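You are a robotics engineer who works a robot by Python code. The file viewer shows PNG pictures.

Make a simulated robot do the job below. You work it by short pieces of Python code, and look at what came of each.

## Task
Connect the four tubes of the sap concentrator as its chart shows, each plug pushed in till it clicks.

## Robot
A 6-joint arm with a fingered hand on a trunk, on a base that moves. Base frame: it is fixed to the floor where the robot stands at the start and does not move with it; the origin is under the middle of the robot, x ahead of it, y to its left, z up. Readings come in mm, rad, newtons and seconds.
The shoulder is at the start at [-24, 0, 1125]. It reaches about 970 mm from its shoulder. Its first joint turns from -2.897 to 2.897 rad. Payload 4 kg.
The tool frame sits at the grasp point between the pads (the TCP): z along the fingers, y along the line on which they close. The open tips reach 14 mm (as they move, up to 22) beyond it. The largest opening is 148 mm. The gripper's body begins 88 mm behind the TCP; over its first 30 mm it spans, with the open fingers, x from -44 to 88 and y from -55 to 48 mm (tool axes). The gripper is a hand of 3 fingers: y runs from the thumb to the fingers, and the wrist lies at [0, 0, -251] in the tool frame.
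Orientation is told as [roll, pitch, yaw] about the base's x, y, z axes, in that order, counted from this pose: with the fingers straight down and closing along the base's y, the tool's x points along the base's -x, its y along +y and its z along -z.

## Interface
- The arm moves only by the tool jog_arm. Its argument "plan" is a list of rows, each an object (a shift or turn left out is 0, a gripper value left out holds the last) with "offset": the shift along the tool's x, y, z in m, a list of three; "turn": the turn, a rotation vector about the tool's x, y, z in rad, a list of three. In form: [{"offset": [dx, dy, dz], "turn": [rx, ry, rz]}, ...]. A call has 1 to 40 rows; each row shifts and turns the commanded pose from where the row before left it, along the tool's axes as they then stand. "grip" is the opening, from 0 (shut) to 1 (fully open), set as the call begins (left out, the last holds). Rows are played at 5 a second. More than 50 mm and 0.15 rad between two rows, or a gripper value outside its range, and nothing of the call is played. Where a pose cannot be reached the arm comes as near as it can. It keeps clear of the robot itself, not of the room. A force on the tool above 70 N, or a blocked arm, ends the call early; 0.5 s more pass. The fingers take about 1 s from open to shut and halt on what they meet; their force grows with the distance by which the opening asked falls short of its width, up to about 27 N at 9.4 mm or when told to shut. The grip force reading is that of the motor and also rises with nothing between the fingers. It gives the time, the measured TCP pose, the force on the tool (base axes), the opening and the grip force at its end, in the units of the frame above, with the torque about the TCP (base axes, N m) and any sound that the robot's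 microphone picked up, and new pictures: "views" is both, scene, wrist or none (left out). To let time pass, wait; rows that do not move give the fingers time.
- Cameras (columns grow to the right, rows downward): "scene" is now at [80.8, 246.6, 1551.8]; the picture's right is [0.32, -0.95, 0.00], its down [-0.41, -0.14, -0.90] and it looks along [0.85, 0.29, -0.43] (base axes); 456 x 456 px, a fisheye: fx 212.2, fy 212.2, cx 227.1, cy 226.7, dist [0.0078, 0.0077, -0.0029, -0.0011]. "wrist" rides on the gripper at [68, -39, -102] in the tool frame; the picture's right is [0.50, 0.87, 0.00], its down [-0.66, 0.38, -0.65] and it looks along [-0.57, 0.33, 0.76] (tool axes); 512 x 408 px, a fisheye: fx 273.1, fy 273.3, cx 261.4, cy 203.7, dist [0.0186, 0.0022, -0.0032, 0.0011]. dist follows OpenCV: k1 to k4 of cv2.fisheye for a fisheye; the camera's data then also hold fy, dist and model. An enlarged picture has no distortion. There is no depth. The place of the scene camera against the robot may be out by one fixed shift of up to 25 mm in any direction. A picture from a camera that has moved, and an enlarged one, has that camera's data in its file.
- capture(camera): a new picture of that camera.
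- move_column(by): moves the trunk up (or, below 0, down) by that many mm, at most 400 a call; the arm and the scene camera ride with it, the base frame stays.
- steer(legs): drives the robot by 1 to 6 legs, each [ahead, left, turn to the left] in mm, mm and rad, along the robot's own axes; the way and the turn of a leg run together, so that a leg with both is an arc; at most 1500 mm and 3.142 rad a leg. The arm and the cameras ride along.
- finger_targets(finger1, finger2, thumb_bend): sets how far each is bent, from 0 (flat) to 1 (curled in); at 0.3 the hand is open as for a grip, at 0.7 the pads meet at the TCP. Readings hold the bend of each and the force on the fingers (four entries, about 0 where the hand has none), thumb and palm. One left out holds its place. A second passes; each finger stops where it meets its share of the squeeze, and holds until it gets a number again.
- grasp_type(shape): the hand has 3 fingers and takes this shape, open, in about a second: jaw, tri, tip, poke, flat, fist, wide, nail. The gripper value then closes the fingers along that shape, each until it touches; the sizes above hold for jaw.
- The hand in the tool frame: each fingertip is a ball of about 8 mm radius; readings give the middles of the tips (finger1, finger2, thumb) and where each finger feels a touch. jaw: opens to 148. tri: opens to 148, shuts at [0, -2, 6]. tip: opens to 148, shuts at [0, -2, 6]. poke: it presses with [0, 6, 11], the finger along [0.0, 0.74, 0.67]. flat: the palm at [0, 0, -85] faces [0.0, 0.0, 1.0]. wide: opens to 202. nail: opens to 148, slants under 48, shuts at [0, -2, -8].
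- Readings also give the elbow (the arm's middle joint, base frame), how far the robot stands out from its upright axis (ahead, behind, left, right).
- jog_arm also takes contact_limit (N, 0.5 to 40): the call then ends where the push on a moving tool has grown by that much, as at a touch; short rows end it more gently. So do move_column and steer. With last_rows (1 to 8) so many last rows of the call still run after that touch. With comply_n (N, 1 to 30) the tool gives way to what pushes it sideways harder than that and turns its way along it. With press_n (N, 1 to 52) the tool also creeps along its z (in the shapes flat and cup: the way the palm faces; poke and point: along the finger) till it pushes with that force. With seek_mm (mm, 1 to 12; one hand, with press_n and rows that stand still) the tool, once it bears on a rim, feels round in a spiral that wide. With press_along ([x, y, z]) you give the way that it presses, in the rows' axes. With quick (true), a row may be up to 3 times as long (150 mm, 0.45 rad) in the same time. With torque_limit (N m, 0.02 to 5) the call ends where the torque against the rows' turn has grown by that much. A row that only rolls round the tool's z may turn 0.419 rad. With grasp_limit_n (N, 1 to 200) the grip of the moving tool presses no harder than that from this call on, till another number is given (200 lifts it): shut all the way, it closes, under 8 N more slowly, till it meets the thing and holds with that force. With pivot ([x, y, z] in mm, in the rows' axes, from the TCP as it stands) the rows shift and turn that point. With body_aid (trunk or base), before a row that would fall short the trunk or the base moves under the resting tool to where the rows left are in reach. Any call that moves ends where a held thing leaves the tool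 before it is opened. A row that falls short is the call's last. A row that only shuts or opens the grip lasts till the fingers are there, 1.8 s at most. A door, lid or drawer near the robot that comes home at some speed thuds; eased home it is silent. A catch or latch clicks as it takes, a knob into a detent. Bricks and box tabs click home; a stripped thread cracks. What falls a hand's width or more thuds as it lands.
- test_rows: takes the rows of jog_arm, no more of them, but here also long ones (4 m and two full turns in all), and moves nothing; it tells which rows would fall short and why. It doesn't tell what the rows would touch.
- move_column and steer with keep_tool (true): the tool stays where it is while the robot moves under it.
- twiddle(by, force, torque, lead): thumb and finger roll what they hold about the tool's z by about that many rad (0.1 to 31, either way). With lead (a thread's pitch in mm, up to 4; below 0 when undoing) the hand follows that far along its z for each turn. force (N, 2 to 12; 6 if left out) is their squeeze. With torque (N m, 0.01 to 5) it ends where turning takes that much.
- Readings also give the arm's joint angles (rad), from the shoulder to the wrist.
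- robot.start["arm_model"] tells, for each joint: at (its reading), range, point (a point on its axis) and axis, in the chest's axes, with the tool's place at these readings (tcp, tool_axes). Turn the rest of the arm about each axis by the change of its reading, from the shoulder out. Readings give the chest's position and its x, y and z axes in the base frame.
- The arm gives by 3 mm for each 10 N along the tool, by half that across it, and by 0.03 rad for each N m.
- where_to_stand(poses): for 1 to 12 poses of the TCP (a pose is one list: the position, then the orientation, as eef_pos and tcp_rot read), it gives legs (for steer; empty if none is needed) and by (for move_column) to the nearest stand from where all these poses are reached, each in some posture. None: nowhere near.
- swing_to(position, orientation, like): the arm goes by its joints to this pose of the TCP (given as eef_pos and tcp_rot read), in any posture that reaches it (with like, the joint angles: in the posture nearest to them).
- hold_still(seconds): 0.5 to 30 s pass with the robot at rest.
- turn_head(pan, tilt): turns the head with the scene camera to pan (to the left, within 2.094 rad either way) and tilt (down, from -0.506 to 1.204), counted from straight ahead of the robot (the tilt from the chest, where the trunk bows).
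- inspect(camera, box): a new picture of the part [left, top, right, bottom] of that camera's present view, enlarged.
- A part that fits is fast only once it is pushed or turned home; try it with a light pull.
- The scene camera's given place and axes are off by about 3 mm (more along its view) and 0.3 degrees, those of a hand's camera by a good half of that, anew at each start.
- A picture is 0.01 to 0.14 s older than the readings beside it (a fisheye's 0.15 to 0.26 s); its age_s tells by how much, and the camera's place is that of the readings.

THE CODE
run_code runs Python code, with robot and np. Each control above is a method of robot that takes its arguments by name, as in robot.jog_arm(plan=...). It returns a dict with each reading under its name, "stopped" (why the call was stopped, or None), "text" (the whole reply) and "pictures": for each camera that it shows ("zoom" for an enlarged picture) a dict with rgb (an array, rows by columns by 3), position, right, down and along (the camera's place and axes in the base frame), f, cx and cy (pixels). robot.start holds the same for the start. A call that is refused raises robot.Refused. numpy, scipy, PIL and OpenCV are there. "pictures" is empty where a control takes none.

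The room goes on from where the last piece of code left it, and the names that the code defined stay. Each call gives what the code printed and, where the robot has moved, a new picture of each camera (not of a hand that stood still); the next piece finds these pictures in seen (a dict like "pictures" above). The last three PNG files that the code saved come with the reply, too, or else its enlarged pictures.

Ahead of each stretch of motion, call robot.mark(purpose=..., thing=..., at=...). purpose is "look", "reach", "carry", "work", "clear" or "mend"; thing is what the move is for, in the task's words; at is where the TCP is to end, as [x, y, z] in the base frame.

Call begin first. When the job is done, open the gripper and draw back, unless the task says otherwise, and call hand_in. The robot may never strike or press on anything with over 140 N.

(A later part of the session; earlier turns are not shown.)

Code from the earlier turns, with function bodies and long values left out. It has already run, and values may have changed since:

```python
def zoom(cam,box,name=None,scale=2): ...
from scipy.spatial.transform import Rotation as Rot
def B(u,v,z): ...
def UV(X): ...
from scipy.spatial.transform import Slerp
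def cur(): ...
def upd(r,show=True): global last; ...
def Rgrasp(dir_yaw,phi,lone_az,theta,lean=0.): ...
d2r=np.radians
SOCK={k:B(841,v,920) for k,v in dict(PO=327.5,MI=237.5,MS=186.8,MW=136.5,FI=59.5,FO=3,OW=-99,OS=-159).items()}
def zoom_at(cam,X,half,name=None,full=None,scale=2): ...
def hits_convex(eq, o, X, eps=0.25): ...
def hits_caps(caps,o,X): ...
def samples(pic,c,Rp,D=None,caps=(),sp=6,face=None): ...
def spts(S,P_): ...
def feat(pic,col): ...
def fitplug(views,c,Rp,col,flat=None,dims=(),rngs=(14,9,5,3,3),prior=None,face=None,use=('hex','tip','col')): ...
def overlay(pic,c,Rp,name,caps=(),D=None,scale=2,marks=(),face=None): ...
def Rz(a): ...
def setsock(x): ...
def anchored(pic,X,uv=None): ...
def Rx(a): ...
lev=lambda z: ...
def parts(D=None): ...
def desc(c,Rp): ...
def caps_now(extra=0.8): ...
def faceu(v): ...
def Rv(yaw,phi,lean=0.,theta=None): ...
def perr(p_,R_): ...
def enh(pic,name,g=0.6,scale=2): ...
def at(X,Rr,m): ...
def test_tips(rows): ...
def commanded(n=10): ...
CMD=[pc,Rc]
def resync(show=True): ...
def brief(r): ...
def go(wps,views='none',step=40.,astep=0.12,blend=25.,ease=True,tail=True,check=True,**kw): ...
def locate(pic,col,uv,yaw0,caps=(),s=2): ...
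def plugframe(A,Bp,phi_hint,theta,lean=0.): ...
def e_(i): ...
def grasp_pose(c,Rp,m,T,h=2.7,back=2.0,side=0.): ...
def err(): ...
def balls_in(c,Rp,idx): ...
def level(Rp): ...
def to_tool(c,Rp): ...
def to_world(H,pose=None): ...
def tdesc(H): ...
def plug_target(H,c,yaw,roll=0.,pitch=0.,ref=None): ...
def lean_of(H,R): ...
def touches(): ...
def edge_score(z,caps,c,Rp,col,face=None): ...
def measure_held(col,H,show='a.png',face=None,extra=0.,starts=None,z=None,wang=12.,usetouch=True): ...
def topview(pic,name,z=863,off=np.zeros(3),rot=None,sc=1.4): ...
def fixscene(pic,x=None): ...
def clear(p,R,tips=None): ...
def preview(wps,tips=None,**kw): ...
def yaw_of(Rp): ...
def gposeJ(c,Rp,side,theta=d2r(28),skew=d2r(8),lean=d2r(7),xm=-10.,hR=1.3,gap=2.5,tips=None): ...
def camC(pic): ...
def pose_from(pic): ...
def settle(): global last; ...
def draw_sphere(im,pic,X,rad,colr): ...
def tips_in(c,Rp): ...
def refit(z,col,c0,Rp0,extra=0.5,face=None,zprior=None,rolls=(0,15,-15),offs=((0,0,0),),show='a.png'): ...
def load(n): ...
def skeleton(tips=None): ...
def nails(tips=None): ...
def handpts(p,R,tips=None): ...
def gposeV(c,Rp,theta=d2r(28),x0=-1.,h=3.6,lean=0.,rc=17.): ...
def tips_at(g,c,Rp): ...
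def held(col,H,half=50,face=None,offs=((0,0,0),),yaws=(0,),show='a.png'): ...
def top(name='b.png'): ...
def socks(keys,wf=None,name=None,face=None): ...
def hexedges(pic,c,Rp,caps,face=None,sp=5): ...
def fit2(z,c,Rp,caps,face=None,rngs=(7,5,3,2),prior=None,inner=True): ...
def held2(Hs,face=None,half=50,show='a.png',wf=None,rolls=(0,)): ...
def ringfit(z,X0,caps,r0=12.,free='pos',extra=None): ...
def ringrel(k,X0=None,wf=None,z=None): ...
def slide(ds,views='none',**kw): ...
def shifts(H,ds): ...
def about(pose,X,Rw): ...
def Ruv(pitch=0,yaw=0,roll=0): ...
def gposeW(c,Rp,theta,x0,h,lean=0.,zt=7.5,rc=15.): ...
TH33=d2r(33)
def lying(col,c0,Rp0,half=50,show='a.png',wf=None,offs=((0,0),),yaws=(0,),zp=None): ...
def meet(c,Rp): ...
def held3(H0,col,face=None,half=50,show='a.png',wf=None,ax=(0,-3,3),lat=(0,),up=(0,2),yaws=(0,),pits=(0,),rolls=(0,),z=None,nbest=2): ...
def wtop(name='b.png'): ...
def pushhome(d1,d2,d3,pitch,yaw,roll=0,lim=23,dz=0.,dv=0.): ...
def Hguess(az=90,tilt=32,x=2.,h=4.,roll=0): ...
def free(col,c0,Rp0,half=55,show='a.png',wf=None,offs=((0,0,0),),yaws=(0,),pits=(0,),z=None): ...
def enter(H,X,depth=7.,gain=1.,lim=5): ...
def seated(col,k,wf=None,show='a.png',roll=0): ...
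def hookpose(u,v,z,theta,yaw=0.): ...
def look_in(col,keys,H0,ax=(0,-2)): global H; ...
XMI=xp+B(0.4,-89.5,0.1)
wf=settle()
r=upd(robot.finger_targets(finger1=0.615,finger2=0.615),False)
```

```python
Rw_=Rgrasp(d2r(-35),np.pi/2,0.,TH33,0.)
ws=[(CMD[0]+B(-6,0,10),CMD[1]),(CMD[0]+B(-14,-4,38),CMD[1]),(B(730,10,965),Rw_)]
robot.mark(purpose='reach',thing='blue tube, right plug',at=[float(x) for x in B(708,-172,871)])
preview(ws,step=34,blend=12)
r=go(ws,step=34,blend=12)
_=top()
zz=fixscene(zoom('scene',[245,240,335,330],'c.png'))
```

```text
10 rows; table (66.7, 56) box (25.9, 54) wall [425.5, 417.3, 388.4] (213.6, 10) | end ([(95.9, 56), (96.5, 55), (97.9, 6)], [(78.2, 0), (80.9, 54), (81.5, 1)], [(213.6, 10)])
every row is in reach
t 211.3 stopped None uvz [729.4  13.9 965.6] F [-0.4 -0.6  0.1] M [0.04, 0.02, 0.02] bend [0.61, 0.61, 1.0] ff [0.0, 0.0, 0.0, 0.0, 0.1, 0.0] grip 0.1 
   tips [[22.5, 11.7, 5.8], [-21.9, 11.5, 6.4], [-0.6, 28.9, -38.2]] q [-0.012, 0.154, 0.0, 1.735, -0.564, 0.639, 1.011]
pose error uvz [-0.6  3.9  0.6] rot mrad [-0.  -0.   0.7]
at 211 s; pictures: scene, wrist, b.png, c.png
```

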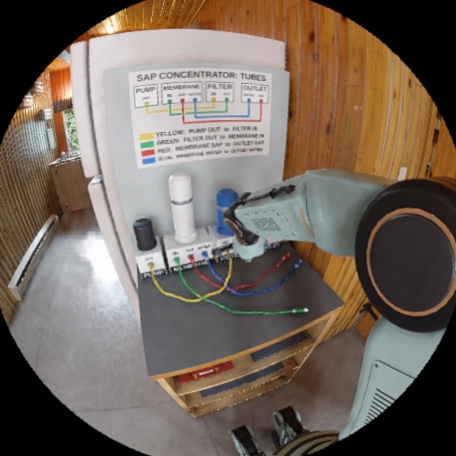

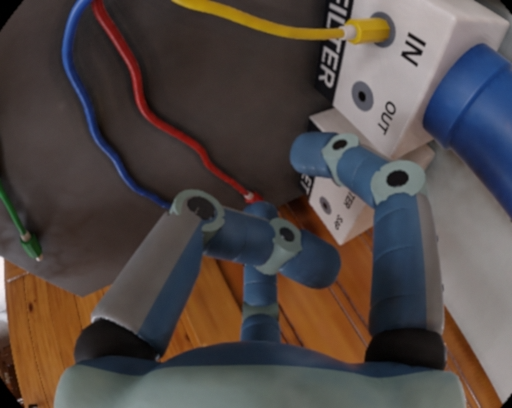

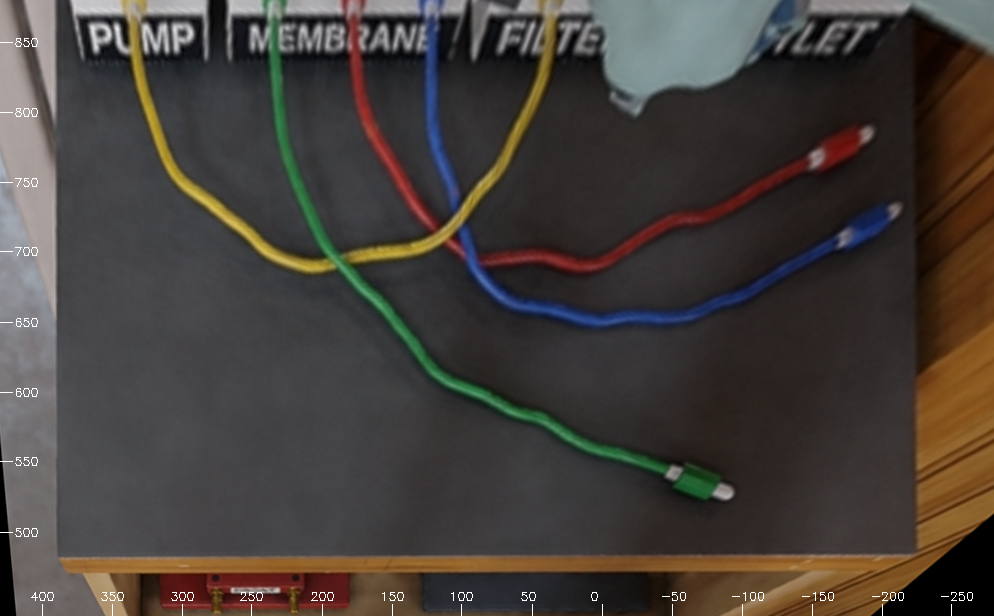

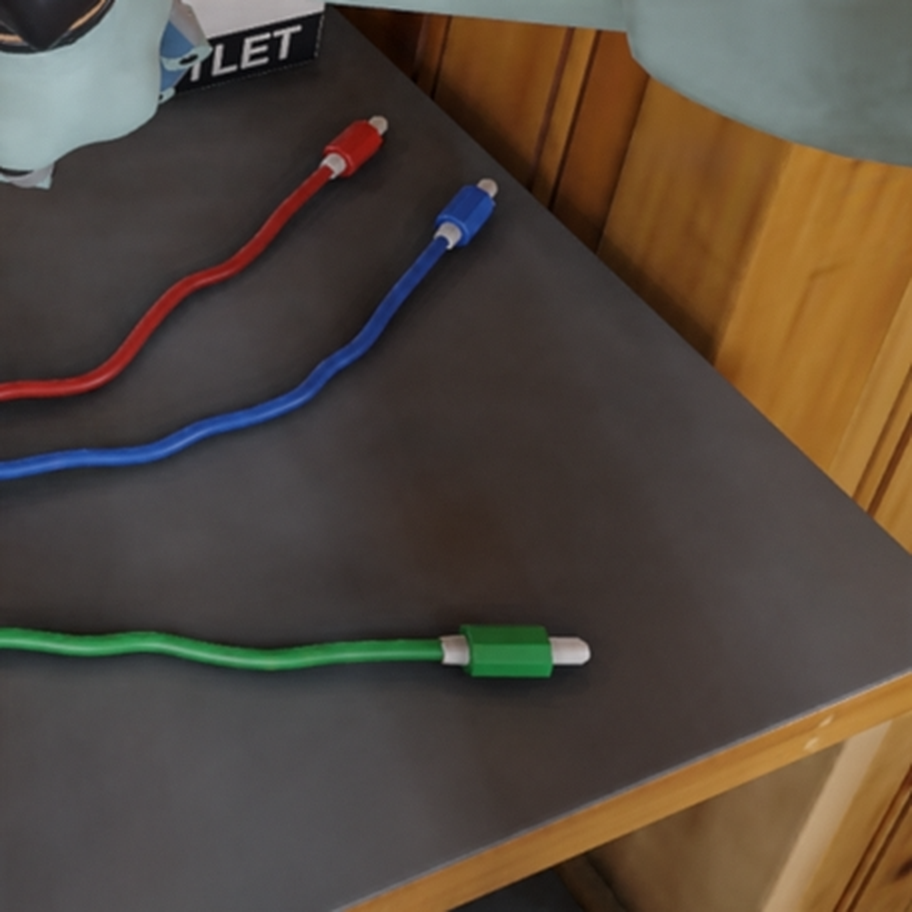

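```python
cB,RB=locate(zz,'b',(466,212),-60); cR,RR=locate(zz,'r',(353,146),-64); cG,RG=locate(zz,'g',(508,651),-110)
for c in(cB,cR,cG): 
    ry=c-zz['position']; c+=ry*(867-c[2])/ry[2]
g=gposeW(cB,RB,TH33,-4.5,2.8,zt=6.0); pre=(g[0]+B(-2,4,26),g[1])
print('blue',clear(*g)); print('red',clear(*gposeW(cR,RR,TH33,-4.5,2.8,zt=6.0))); print('green',clear(*gposeW(cG,RG,TH33,-4.5,2.8,zt=6.0)))
Rm=Slerp([0,1],Rot.from_matrix([CMD[1],g[1]]))(0.7).as_matrix()
ws=[(B(712,-120,945),Rm),pre]
preview(ws,step=32,blend=20)
```

```text
b uvz [ 705.9 -175.1  876.5] yaw -61.0 pitch 0.0 roll 0.0 (25, 0.06022579975769306)
r uvz [ 767.9 -162.3  868.2] yaw -64.5 pitch 0.0 roll 0.0 (25, 0.03692300076012048)
g uvz [539.2 -71.2 856.1] yaw -111.0 pitch 0.0 roll 0.0 (42, 0.2382488996483842)
blue ([(1.7, 56), (2.3, 55), (3.6, 6)], [(44.0, 52), (49.0, 53), (84.2, 4)], [(48.6, 10)])
red ([(1.7, 56), (2.3, 55), (3.6, 6)], [(27.0, 4), (28.0, 3), (32.4, 51)], [(69.8, 6)])
green ([(1.7, 56), (2.3, 55), (3.6, 6)], [(99.0, 21), (99.0, 22), (99.0, 23)], [(170.3, 0)])
8 rows; table (27.7, 56) box (44.0, 52) wall [198.5, 171.2, 144.1] (52.6, 10) | end ([(27.7, 56), (28.3, 55), (29.6, 6)], [(44.0, 52), (49.0, 53), (83.0, 51)], [(52.6, 10)])
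every row is in reach
at 211 s; pictures: scene, wrist
```

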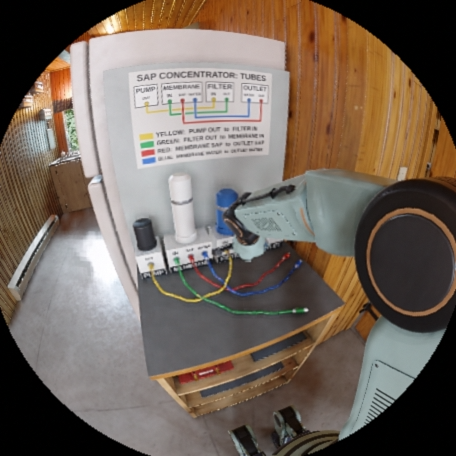

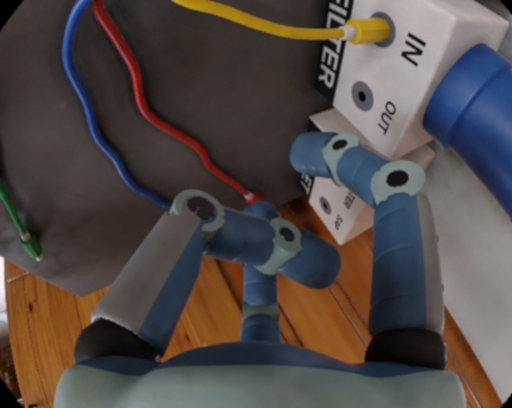

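```python
r=go(ws,step=32,blend=20)
cB,RB=lying('b',cB,RB,half=60,offs=((0,0),(5,0),(-3,3),(3,-3)))
```

```text
t 213.6 stopped None uvz [ 703.1 -166.   897.8] F [ 0.2 -0.2 -0.2] M [0.0, -0.02, 0.03] bend [0.61, 0.61, 1.0] ff [0.0, 0.1, 0.1, 0.0, 0.1, 0.1] grip 0.1 
   tips [[22.5, 11.7, 5.8], [-21.9, 11.5, 6.4], [-0.6, 28.9, -38.2]] q [0.279, 0.332, 0.0, 1.672, -0.628, 0.62, 1.265]
pose error uvz [-2.   0.9  1.1] rot mrad [-0.5  0.9 -0.7]
b uvz [ 716.1 -186.1  866.6] yaw -61.1 pitch 1.0 roll 9.0 (136.8, 210, 0.54)
b uvz [ 716.1 -186.1  866.6] yaw -61.1 pitch 1.0 roll 9.0 (136.8, 210, 0.54)
at 214 s; pictures: scene, wrist, a.png
```

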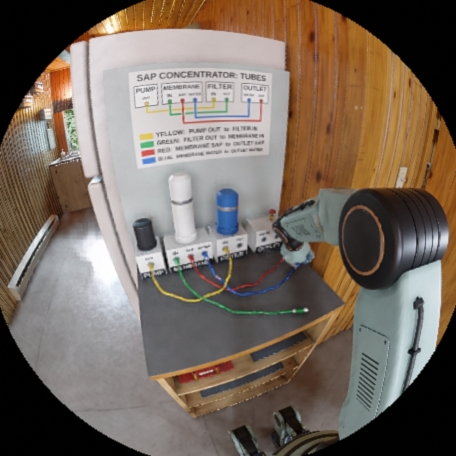

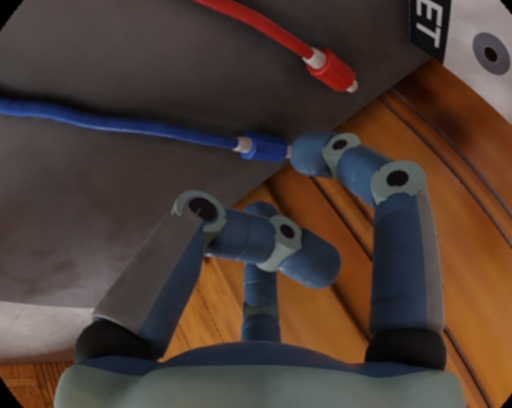

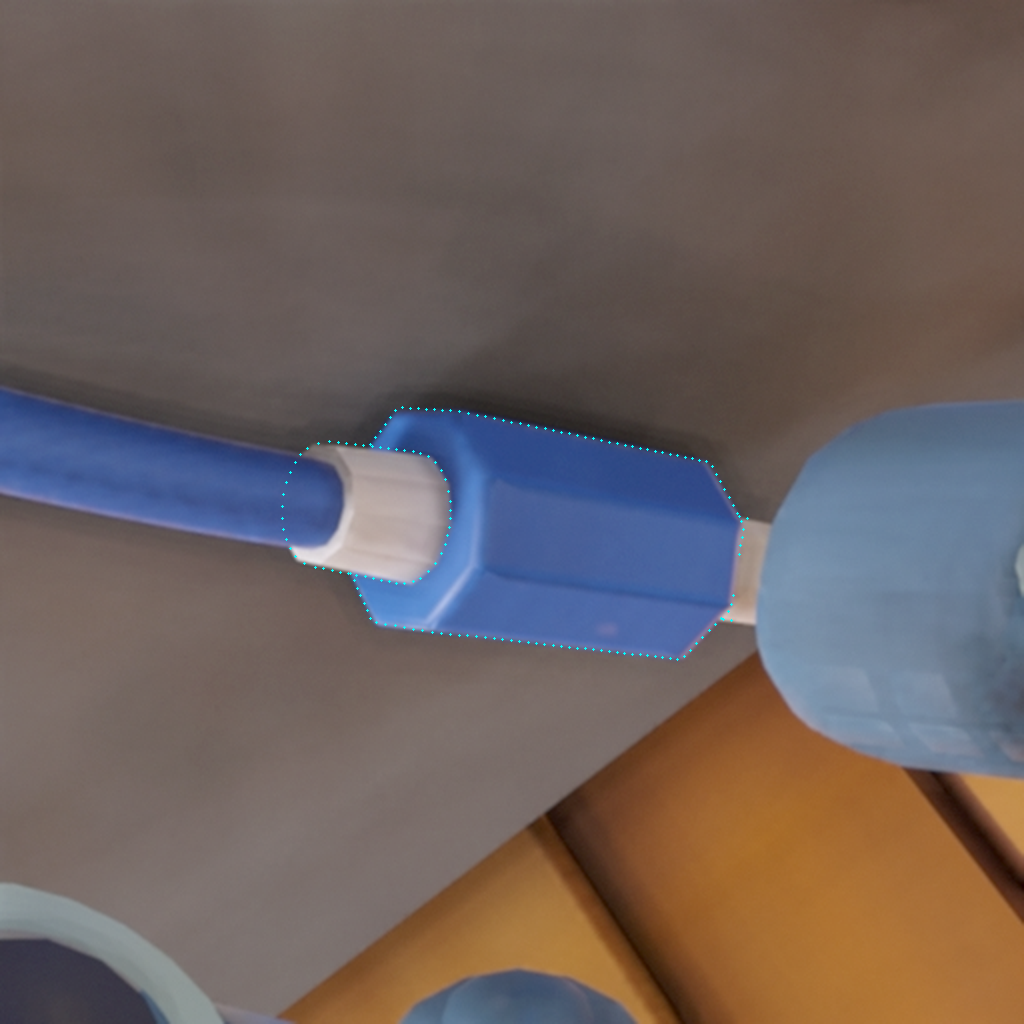

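```python
g=gposeW(cB,RB,TH33,-5,2.8,zt=6.0)
r=go([(g[0]-err()*0.4,g[1])],step=12)
cB,RB=lying('b',cB,RB,offs=((0,0),(-2,0))); m=meet(cB,RB)
```

```text
t 214.6 stopped None uvz [ 708.1 -173.   870.9] F [ 0.4  0.  -0.6] M [0.04, 0.01, 0.01] bend [0.61, 0.61, 0.99] ff [0.1, 0.1, 0.0, 0.0, 0.0, 0.0] grip 0.1 
   tips [[22.5, 11.7, 5.8], [-21.9, 11.5, 6.4], [-0.5, 27.9, -38.6]] q [0.286, 0.384, 0.0, 1.669, -0.668, 0.576, 1.307]
pose error uvz [-0.8  0.6  1. ] rot mrad [-0.5  0.9  0.7]
b uvz [ 715.4 -186.5  866.4] yaw -60.8 pitch 0.8 roll 7.4 (197.1, 282, 0.41)
b uvz [ 715.4 -186.5  866.4] yaw -60.8 pitch 0.8 roll 7.4 (197.1, 282, 0.41)
tips [array([-1.7, 23.1,  6.5]), array([ -1.8, -21.3,   5.9])] meet [-5.2  0.6  4.1] [(2.3, 56), (2.9, 55), (4.3, 6)]
at 215 s; pictures: scene, wrist, a.png
```

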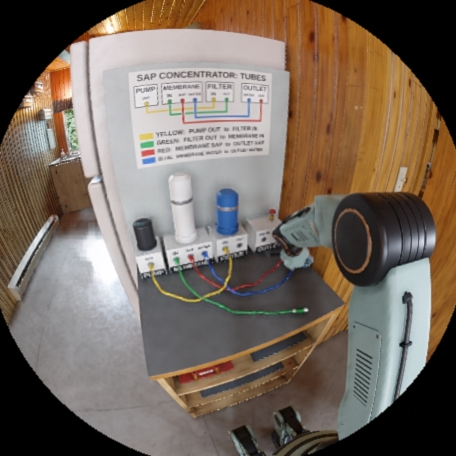

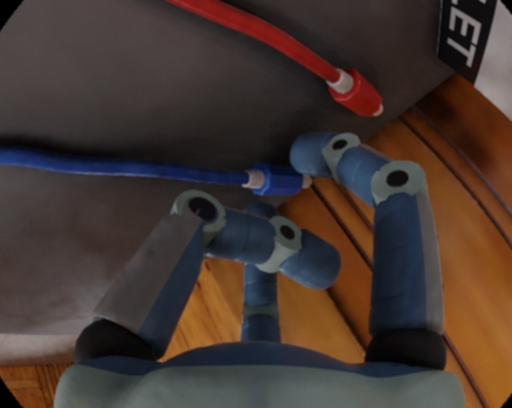

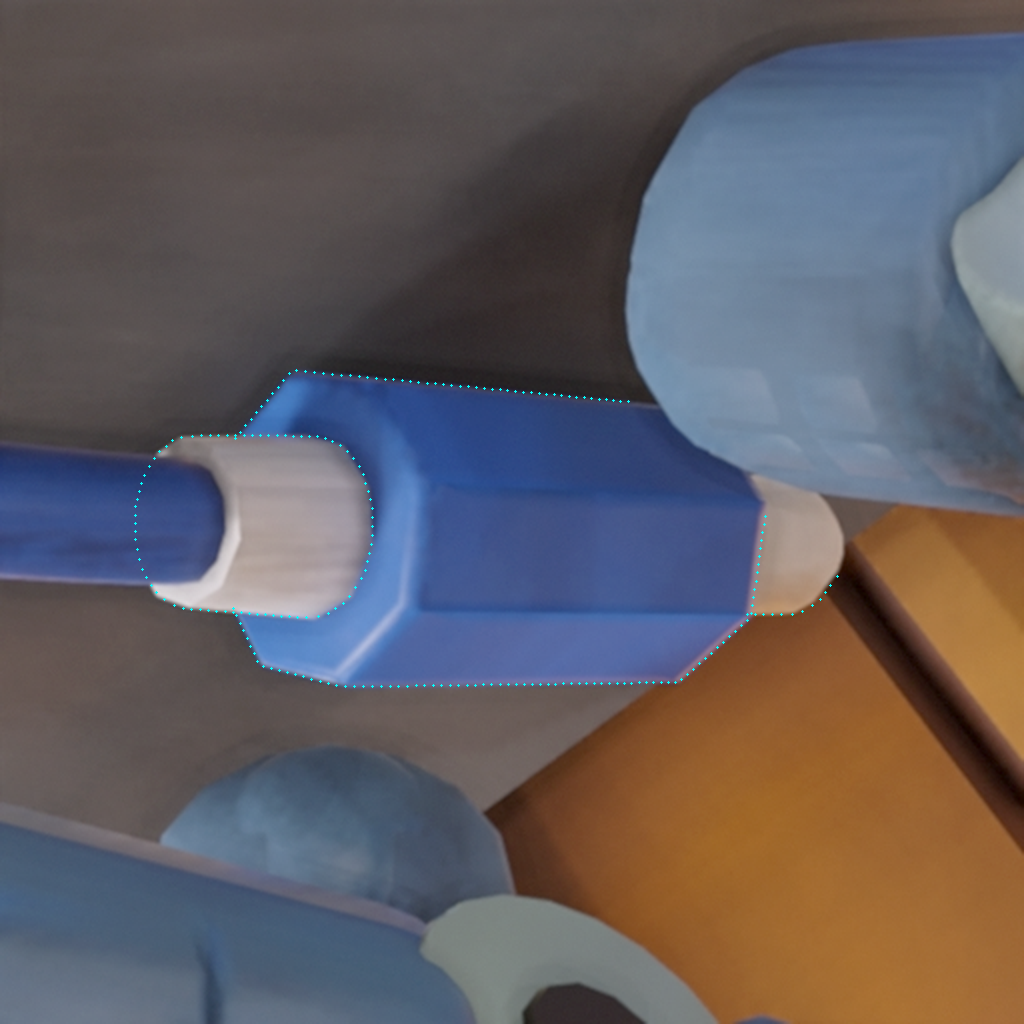

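```python
r=slide([(0,0,-1.1)])
cB,RB=lying('b',cB,RB,show=None); m=meet(cB,RB)
if 1.8<m[2]<3.6 and abs(m[1])<2.5:
    r=upd(robot.finger_targets(finger1=0.778,finger2=0.778),False); brief(r)
    H,z=held3(Hguess(90,33,4,3.5,5),'b',ax=(0,-2.5,2.5),up=(0,))
```

```text
t 215.3 stopped None uvz [ 708.2 -173.5  869.9] F [ 0.4  0.1 -0.3] M [-0.01, -0.02, 0.01] bend [0.61, 0.61, 1.0] ff [0.0, 0.0, 0.0, 0.0, 0.0, 0.1] grip 0.2 
   tips [[22.5, 11.7, 5.8], [-21.9, 11.5, 6.4], [-0.5, 27.9, -38.6]] q [0.286, 0.386, 0.0, 1.67, -0.674, 0.571, 1.314]
pose error uvz [-0.8  0.1  1.1] rot mrad [-0.5  0.9  0.7]
b uvz [ 715.1 -186.1  867.2] yaw -61.1 pitch 0.6 roll 8.0 (204.7, 296, 0.4)
tips [array([-1.5, 23.8,  3.9]), array([ -1.3, -20.6,   3.3])] meet [-4.9  1.2  1.4] [(0.5, 56), (1.1, 55), (2.5, 6)]
at 215 s; pictures: scene, wrist, 773_zoom.png
```

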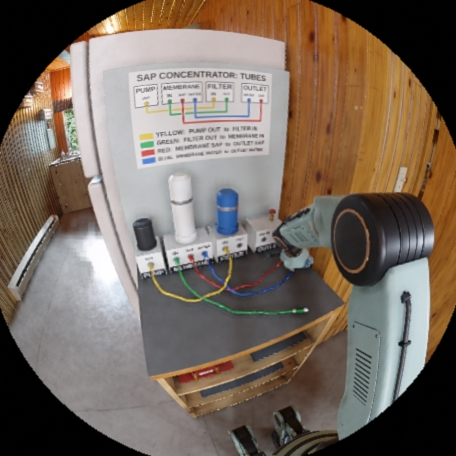

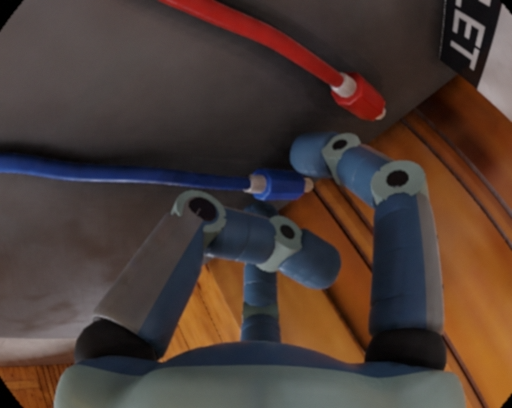

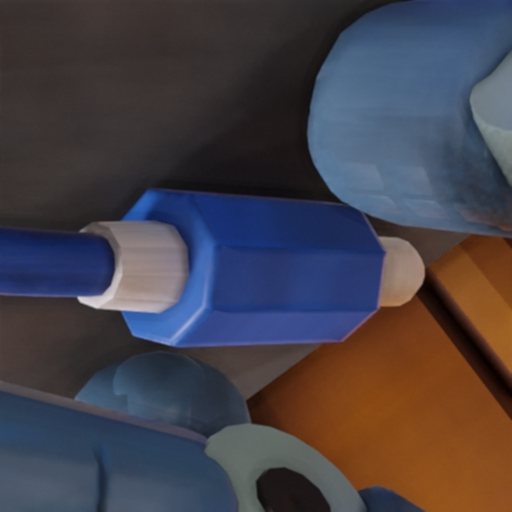

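```python
r=slide([(0,0,1.0)])
cB,RB=lying('b',cB,RB,show=None); m=meet(cB,RB)
if 1.0<m[2]<3.8 and abs(m[1])<2.5:
    r=upd(robot.finger_targets(finger1=0.778,finger2=0.778),False); brief(r)
    H,z=held3(Hguess(90,33,4,3.5,5),'b',ax=(0,-2.5,2.5),up=(0,))
```

```text
t 215.7 stopped None uvz [ 708.9 -172.9  869.2] F [0.4 0.  0.7] M [0.01, 0.0, 0.02] bend [0.61, 0.61, 1.0] ff [0.1, 0.0, 0.1, 0.1, 0.0, 0.1] grip 0.0 
   tips [[22.5, 11.7, 5.8], [-21.9, 11.5, 6.4], [-0.5, 27.9, -38.6]] q [0.284, 0.384, 0.0, 1.67, -0.672, 0.574, 1.312]
pose error uvz [-0.1  0.7 -0.6] rot mrad [-0.5  0.9  0.7]
b uvz [ 716.4 -185.5  868.1] yaw -61.1 pitch 0.6 roll 7.9 (196.6, 292, 0.41)
tips [array([-1.6, 23.7,  3.9]), array([ -1.4, -20.7,   3.3])] meet [-5.   1.2  1.4] [(1.4, 56), (2.0, 55), (3.4, 6)]
t 217.0 stopped None uvz [ 708.6 -173.3  870.6] F [ 1.1 -0.3  2.1] M [-0.01, -0.09, 0.04] bend [0.69, 0.69, 1.0] ff [11.3, 11.0, 0.0, 0.0, 0.1, 0.1] grip 11.1 
   tips [[12.6, 2.7, 3.3], [-12.8, 3.0, 2.7], [-0.1, 28.4, -40.2]] q [0.284, 0.384, 0.0, 1.67, -0.672, 0.574, 1.312]
   >> ['mean force: [0.36, -0.57, 1.35]', 'touch: [[7.4, 3.3, 5.1], [-8.2, 2.5, 4.4], -]']
uvz [ 713.1 -181.4  867.2] yaw -59.8 pitch 0.6 roll 5.1 tip [ 726.7 -204.7  867.5] (120.2, 167, 0.3) in tool c [-1.5  5.4  9.2] az 88.5 tilt 32.6
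uvz [ 713.1 -181.4  867.2] yaw -59.8 pitch 0.6 roll 5.2 tip [ 726.7 -204.7  867.5] (120.2, 167, 0.32) in tool c [-1.5  5.3  9.2] az 88.5 tilt 32.6
tips [array([-5.1, 14.2,  3.5]), array([ -5.8, -11.2,   4.1])] touch [array([-3.8,  9. ,  2.3]), array([-5.2, -6.6,  2.5])]
at 217 s; pictures: scene, wrist, a.png
```

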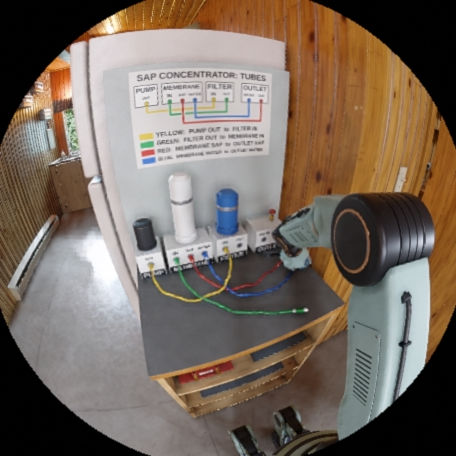

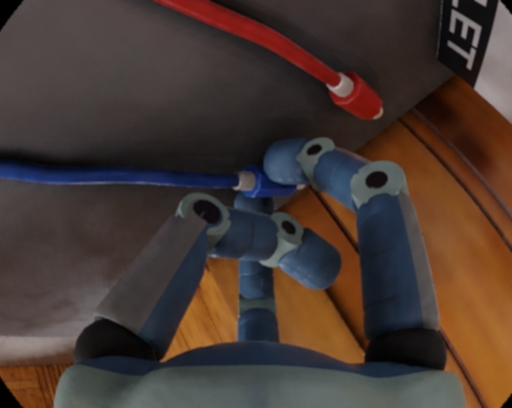

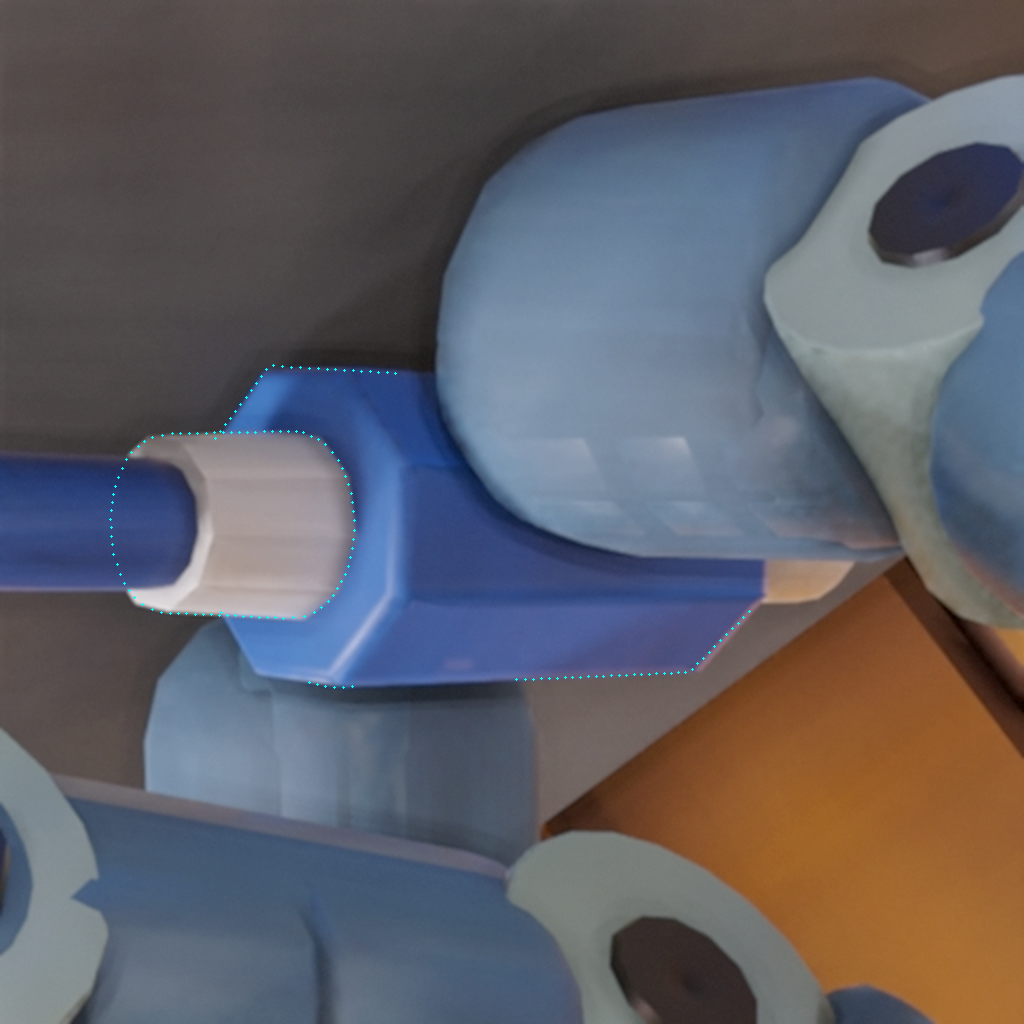

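```python
robot.mark(purpose='carry',thing='blue plug to OUTLET WATER',at=[float(x) for x in plug_target(H,SOCK['OW']-B(13,0,0),0.)[0]])
ws=[(CMD[0]+B(1,1,15),CMD[1]),plug_target(H,B(735,-160,906),d2r(-42)),plug_target(H,B(774,-112,919),d2r(-6)),plug_target(H,B(792,-100,919.5),d2r(2),pitch=d2r(-1.5)),plug_target(H,B(801.5,-98.6,919.5),d2r(2),pitch=d2r(-1.5))]
preview(ws,step=24,astep=0.125,blend=10)
r=go(ws,step=24,astep=0.125,blend=10)
XR=look_in('b',('OW','FO','FI'),H)
_=top()
```

```text
12 rows; table (9.2, 55) box (35.5, 7) wall [53.0, 55.9, 59.0] (53.0, 7) | end ([(52.9, 55), (53.3, 56), (55.4, 0)], [(35.5, 7), (36.0, 8), (36.0, 1)], [(93.2, 52)])
every row is in reach
t 220.0 stopped None uvz [791.9 -96.5 924.3] F [ 0.2 -0.2  0.3] M [0.0, 0.0, 0.0] bend [0.69, 0.69, 1.0] ff [10.1, 10.0, 0.0, 0.1, 0.1, 0.0] grip 9.5 
   tips [[12.6, 2.7, 3.3], [-12.8, 3.0, 2.7], [-0.1, 28.4, -40.2]] q [0.37, 0.396, 0.0, 1.468, 0.468, 0.62, -0.67]
   >> ['touch: [[8.4, 2.8, 4.0], [-7.9, 3.1, 3.9], -]']
pose error uvz [-0.2  0.8 -0.3] rot mrad [-1.3  0.7 -3.1]
uvz [801.7 -97.5 919.9] yaw 0.8 pitch 1.2 roll 3.1 tip [828.7 -97.1 920.4] (134.7, 191, 0.51) in tool c [-1.1  4.9  8.6] az 89.8 tilt 29.9
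uvz [801.7 -97.5 919.9] yaw 0.9 pitch 1.2 roll 3.3 tip [828.7 -97.1 920.4] (130.8, 193, 0.54) in tool c [-1.1  4.9  8.6] az 89.8 tilt 29.9
tips [array([-4.6, 13.7,  3.6]), array([ -4.8, -11.7,   3.9])] touch [array([-4.2,  9.5,  3. ]), array([-4. , -6.8,  3. ])]
OW [ 842.3 -100.2  919.8] (39, 0.14)
FO [841.7   1.7 919.8] (123, 0.12)
FI [840.7  57.1 920.1] (95, 0.18)
at 220 s; pictures: scene, wrist, a.png, b.png
```

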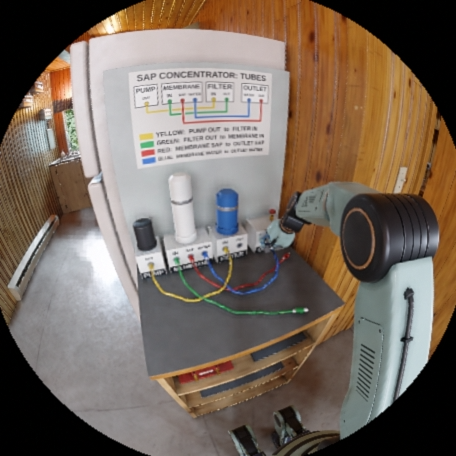

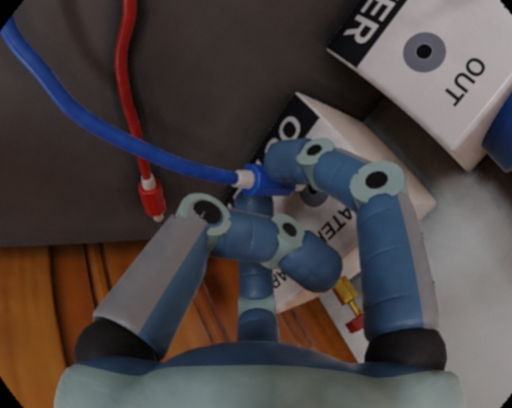

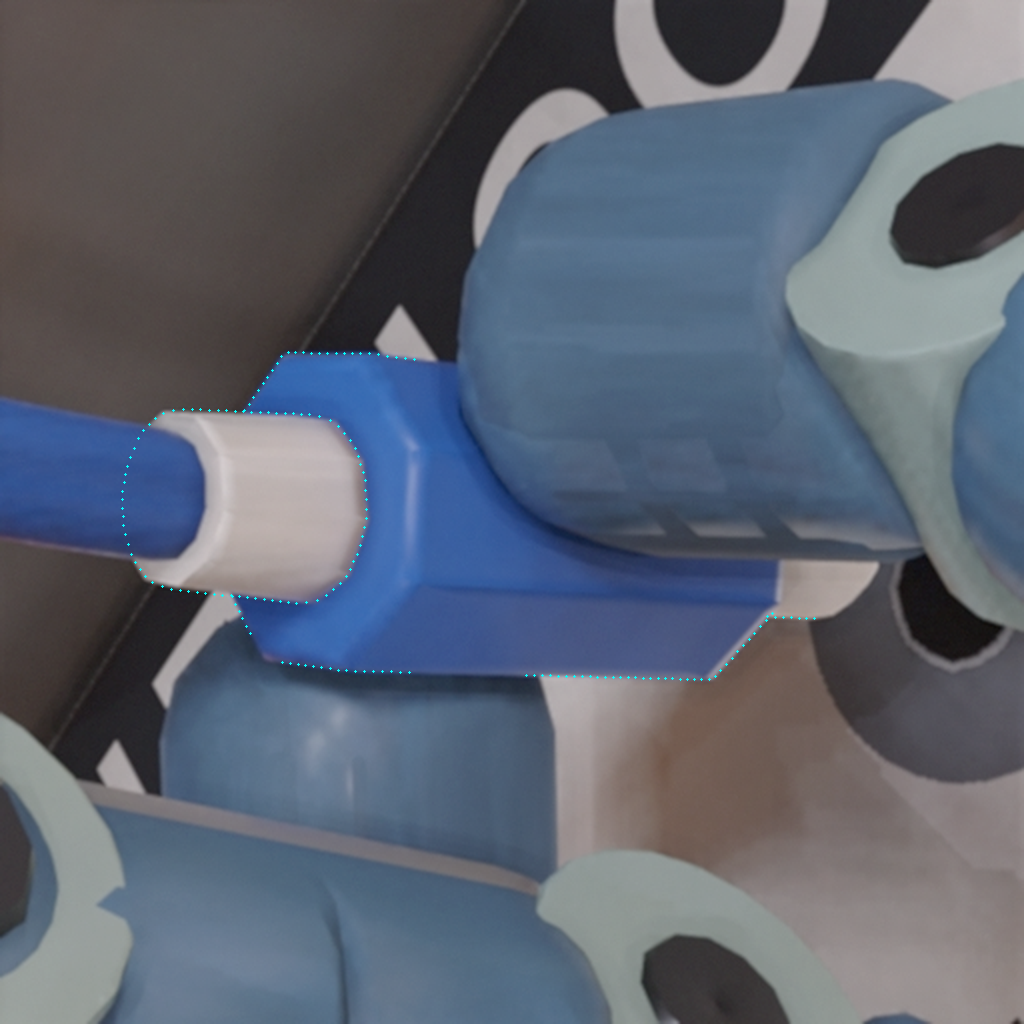

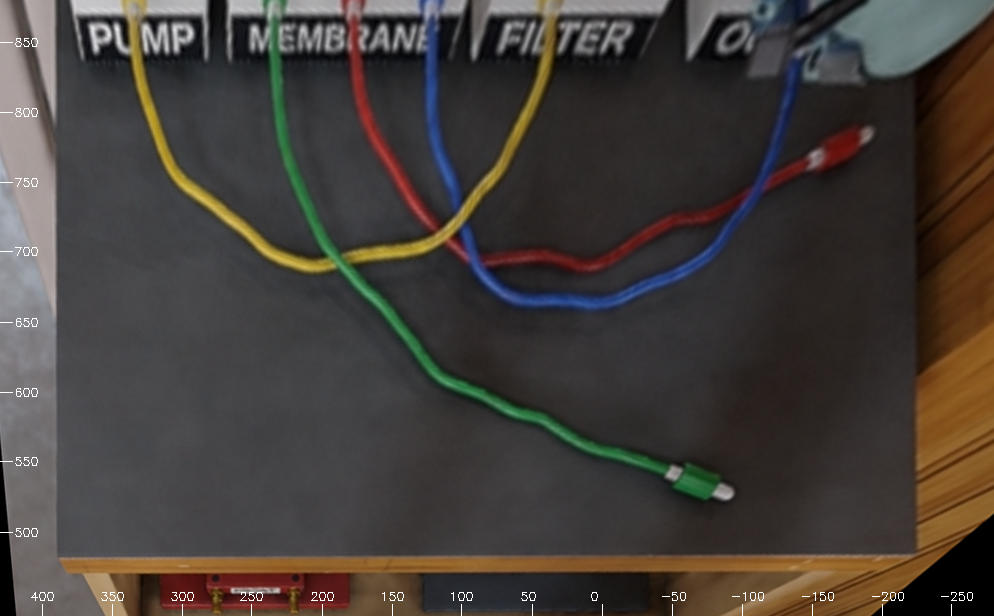

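```python
robot.mark(purpose='work',thing='push blue plug into OUTLET WATER',at=[float(x) for x in CMD[0]+B(27,-3,0)])
r=enter(H,XR['OW'],depth=7.5,gain=0.8)
XR=look_in('b',('OW','FO'),H); print(clear(*cur()))
```

```text
turn [-0.6 -1.2] shift [13.6 -3.1 -0.7]
t 221.8 stopped None uvz [810.9 -99.5 924.3] F [-3.  -0.1  0.5] M [-0.01, -0.01, 0.03] bend [0.69, 0.69, 1.0] ff [10.3, 10.1, 0.1, 0.0, 0.0, 0.0] grip 10.4 
   tips [[12.6, 2.7, 3.3], [-13.2, 2.2, 2.1], [-0.1, 28.4, -40.2]] q [0.358, 0.452, 0.0, 1.361, 0.408, 0.672, -0.602]
   >> ['touch: [[8.3, 1.1, 3.0], [-7.9, 2.0, 2.8], -]']
pose error uvz [-2.4  0.6 -0.3] rot mrad [-4.5 -0.2  4.9]
uvz [817.3 -99.  919.3] yaw -0.6 pitch -0.3 roll 2.7 tip [844.3 -99.3 919.2] (137.9, 204, 0.51) in tool c [-1.2  4.2  8.2] az 91.4 tilt 30.4
uvz [817.3 -99.  919.3] yaw -0.6 pitch -0.3 roll 2.7 tip [844.3 -99.3 919.2] (135.9, 203, 0.5) in tool c [-1.2  4.2  8.2] az 91.4 tilt 30.4
tips [array([-4. , 13.7,  3.7]), array([ -4.5, -12.1,   4.2])] touch [array([-5.5,  9.4,  3.1]), array([-4.5, -6.8,  3.5])]
OW [838.9 -98.5 919.8] (36, 0.19)
FO [839.5   2.6 919.1] (121, 0.18)
([(52.6, 55), (53.1, 56), (55.0, 0)], [(18.3, 1), (18.5, 7), (18.8, 0)], [(93.2, 52)])
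at 222 s; pictures: scene, wrist, a.png
```

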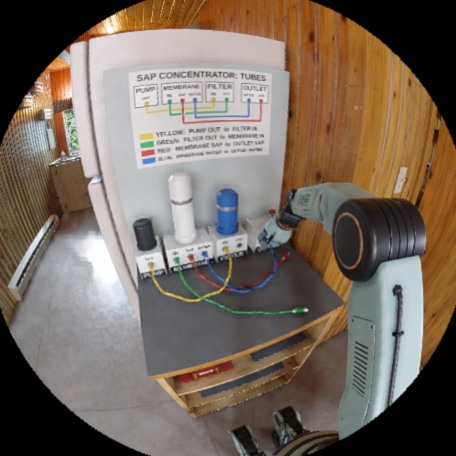

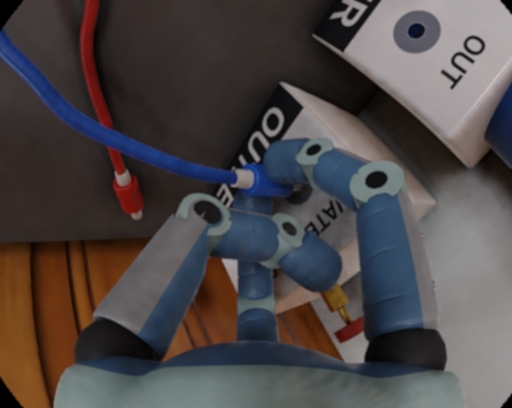

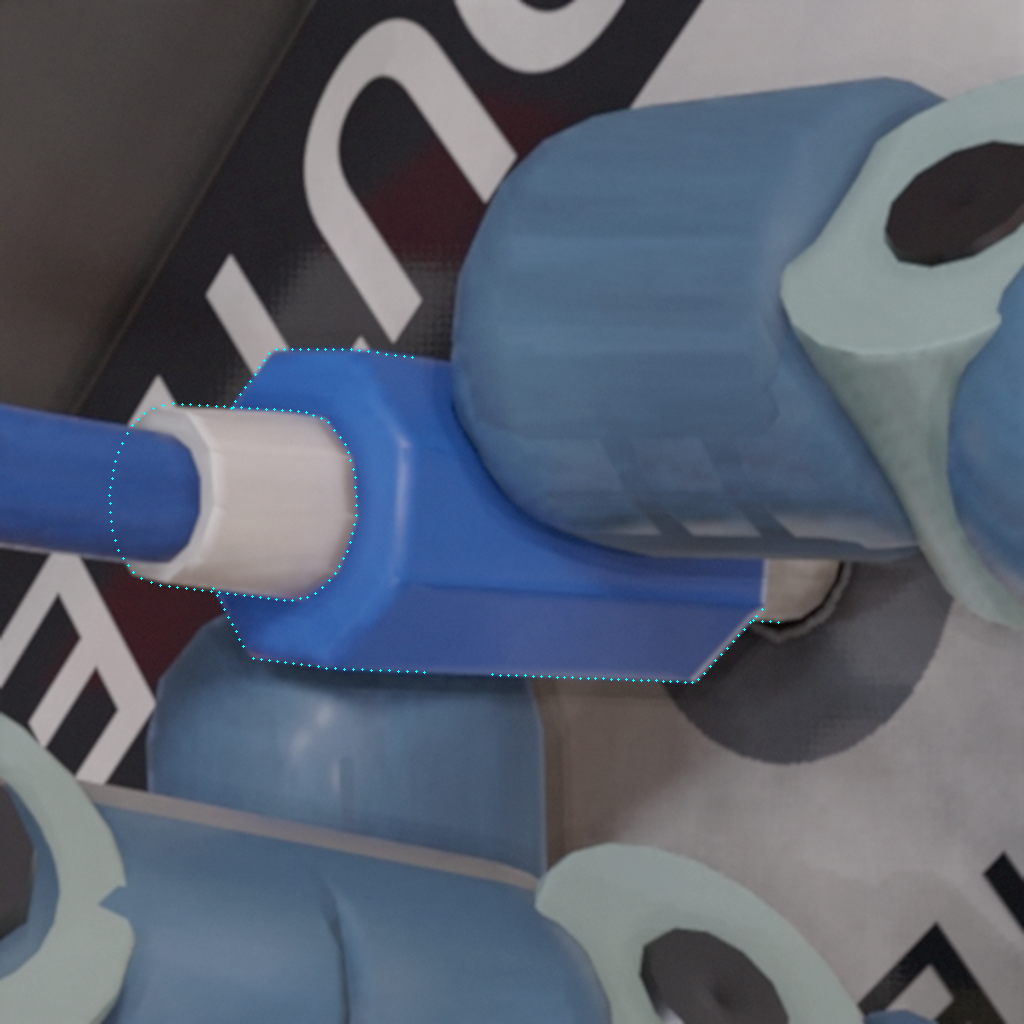

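```python
r=upd(robot.finger_targets(finger1=0.80,finger2=0.80),False); brief(r)
def push2(n1=4,n2=6,dz=1.5,dv=0.,st=2.6,lim=26):
    return slide([(st,dv/n1,0)]*n1+[(st,0,dz/n2)]*n2,contact_limit=lim)
r=push2()
if 'snap' in r['text']:
    r=slide([(-5,0,-0.3),(-6,0,-0.4),(-5,0,-0.4),(-4,0,-0.3),(-2,0,0)])
XR=look_in('b',('OW','FO'),Hguess(91,31,3,4,3),ax=(0,-2,2)); print(UV(CMD[0]))
```

```text
t 222.6 stopped None uvz [812.9 -99.  925.8] F [ 0.8 -0.4 -0.4] M [-0.02, -0.02, 0.0] bend [0.69, 0.7, 1.0] ff [12.3, 12.4, 0.0, 0.0, 0.0, 0.0] grip 11.9 
   tips [[12.4, 0.0, 1.6], [-11.9, 1.3, 1.8], [0.4, 27.2, -37.7]] q [0.356, 0.454, 0.0, 1.36, 0.408, 0.672, -0.6]
   >> ['mean force: [-0.99, 0.13, -0.27]', 'touch: [[7.8, 1.1, 3.5], [-6.8, -0.7, 3.2], -]']
t 225.1 stopped None uvz [ 833.6 -100.2  926.8] F [-16.    0.3   1.4] M [0.03, -0.11, -0.05] bend [0.72, 0.72, 0.99] ff [15.9, 17.8, 0.0, 0.0, 0.0, 0.0] grip 16.7 
   tips [[13.1, -5.8, -1.8], [-11.8, -7.4, -1.3], [0.2, 26.0, -40.5]] q [0.344, 0.517, 0.0, 1.241, 0.368, 0.723, -0.546]
   >> ['touch: [[8.7, -6.8, 2.9], [-6.7, -7.0, 3.0], -]', 'heard: snap']
pose error uvz [-5.7 -0.   0.7] rot mrad [-0.5 -0.2  3.9]
t 226.6 stopped None uvz [ 820.6 -100.4  924.6] F [ 7.4 -1.3 -0.3] M [-0.04, -0.01, -0.01] bend [0.69, 0.69, 1.0] ff [10.8, 10.7, 0.0, 0.0, 0.1, 0.0] grip 10.4 
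   tips [[11.4, 4.6, 1.9], [-11.7, 3.5, 3.3], [0.2, 28.0, -39.4]] q [0.353, 0.471, 0.0, 1.326, 0.4, 0.682, -0.586]
   >> ['touch: [[6.5, 3.4, 7.4], [-8.4, 4.7, 7.5], -]']
pose error uvz [ 3.3 -0.3 -0.1] rot mrad [-2.5 -3.2  4.9]
uvz [ 827.7 -100.   918.3] yaw -0.7 pitch 2.7 roll -0.8 tip [ 854.7 -100.4  919.5] (85.5, 129, 0.48) in tool c [-1.8  2.6 10. ] az 91.3 tilt 27.7
uvz [825.8 -92.9 927.4] yaw 15.7 pitch 17.8 roll -18.8 tip [850.6 -85.9 935.7] (63.7, 156, 0.78) in tool c [5.4 5.7 1.2] az 75.1 tilt 11.7
tips [array([-2.7, 13.1,  8.1]), array([ -2.4, -10. ,   6.1])] touch [array([-0.8,  8.3,  2.7]), array([ 0.7, -6.6,  3.1])]
OW [839.2 -98.1 921.4] (27, 0.18)
FO [840.1   2.6 920.1] (120, 0.24)
[ 817.32 -100.14  924.68]
at 227 s; pictures: scene, wrist, a.png
```

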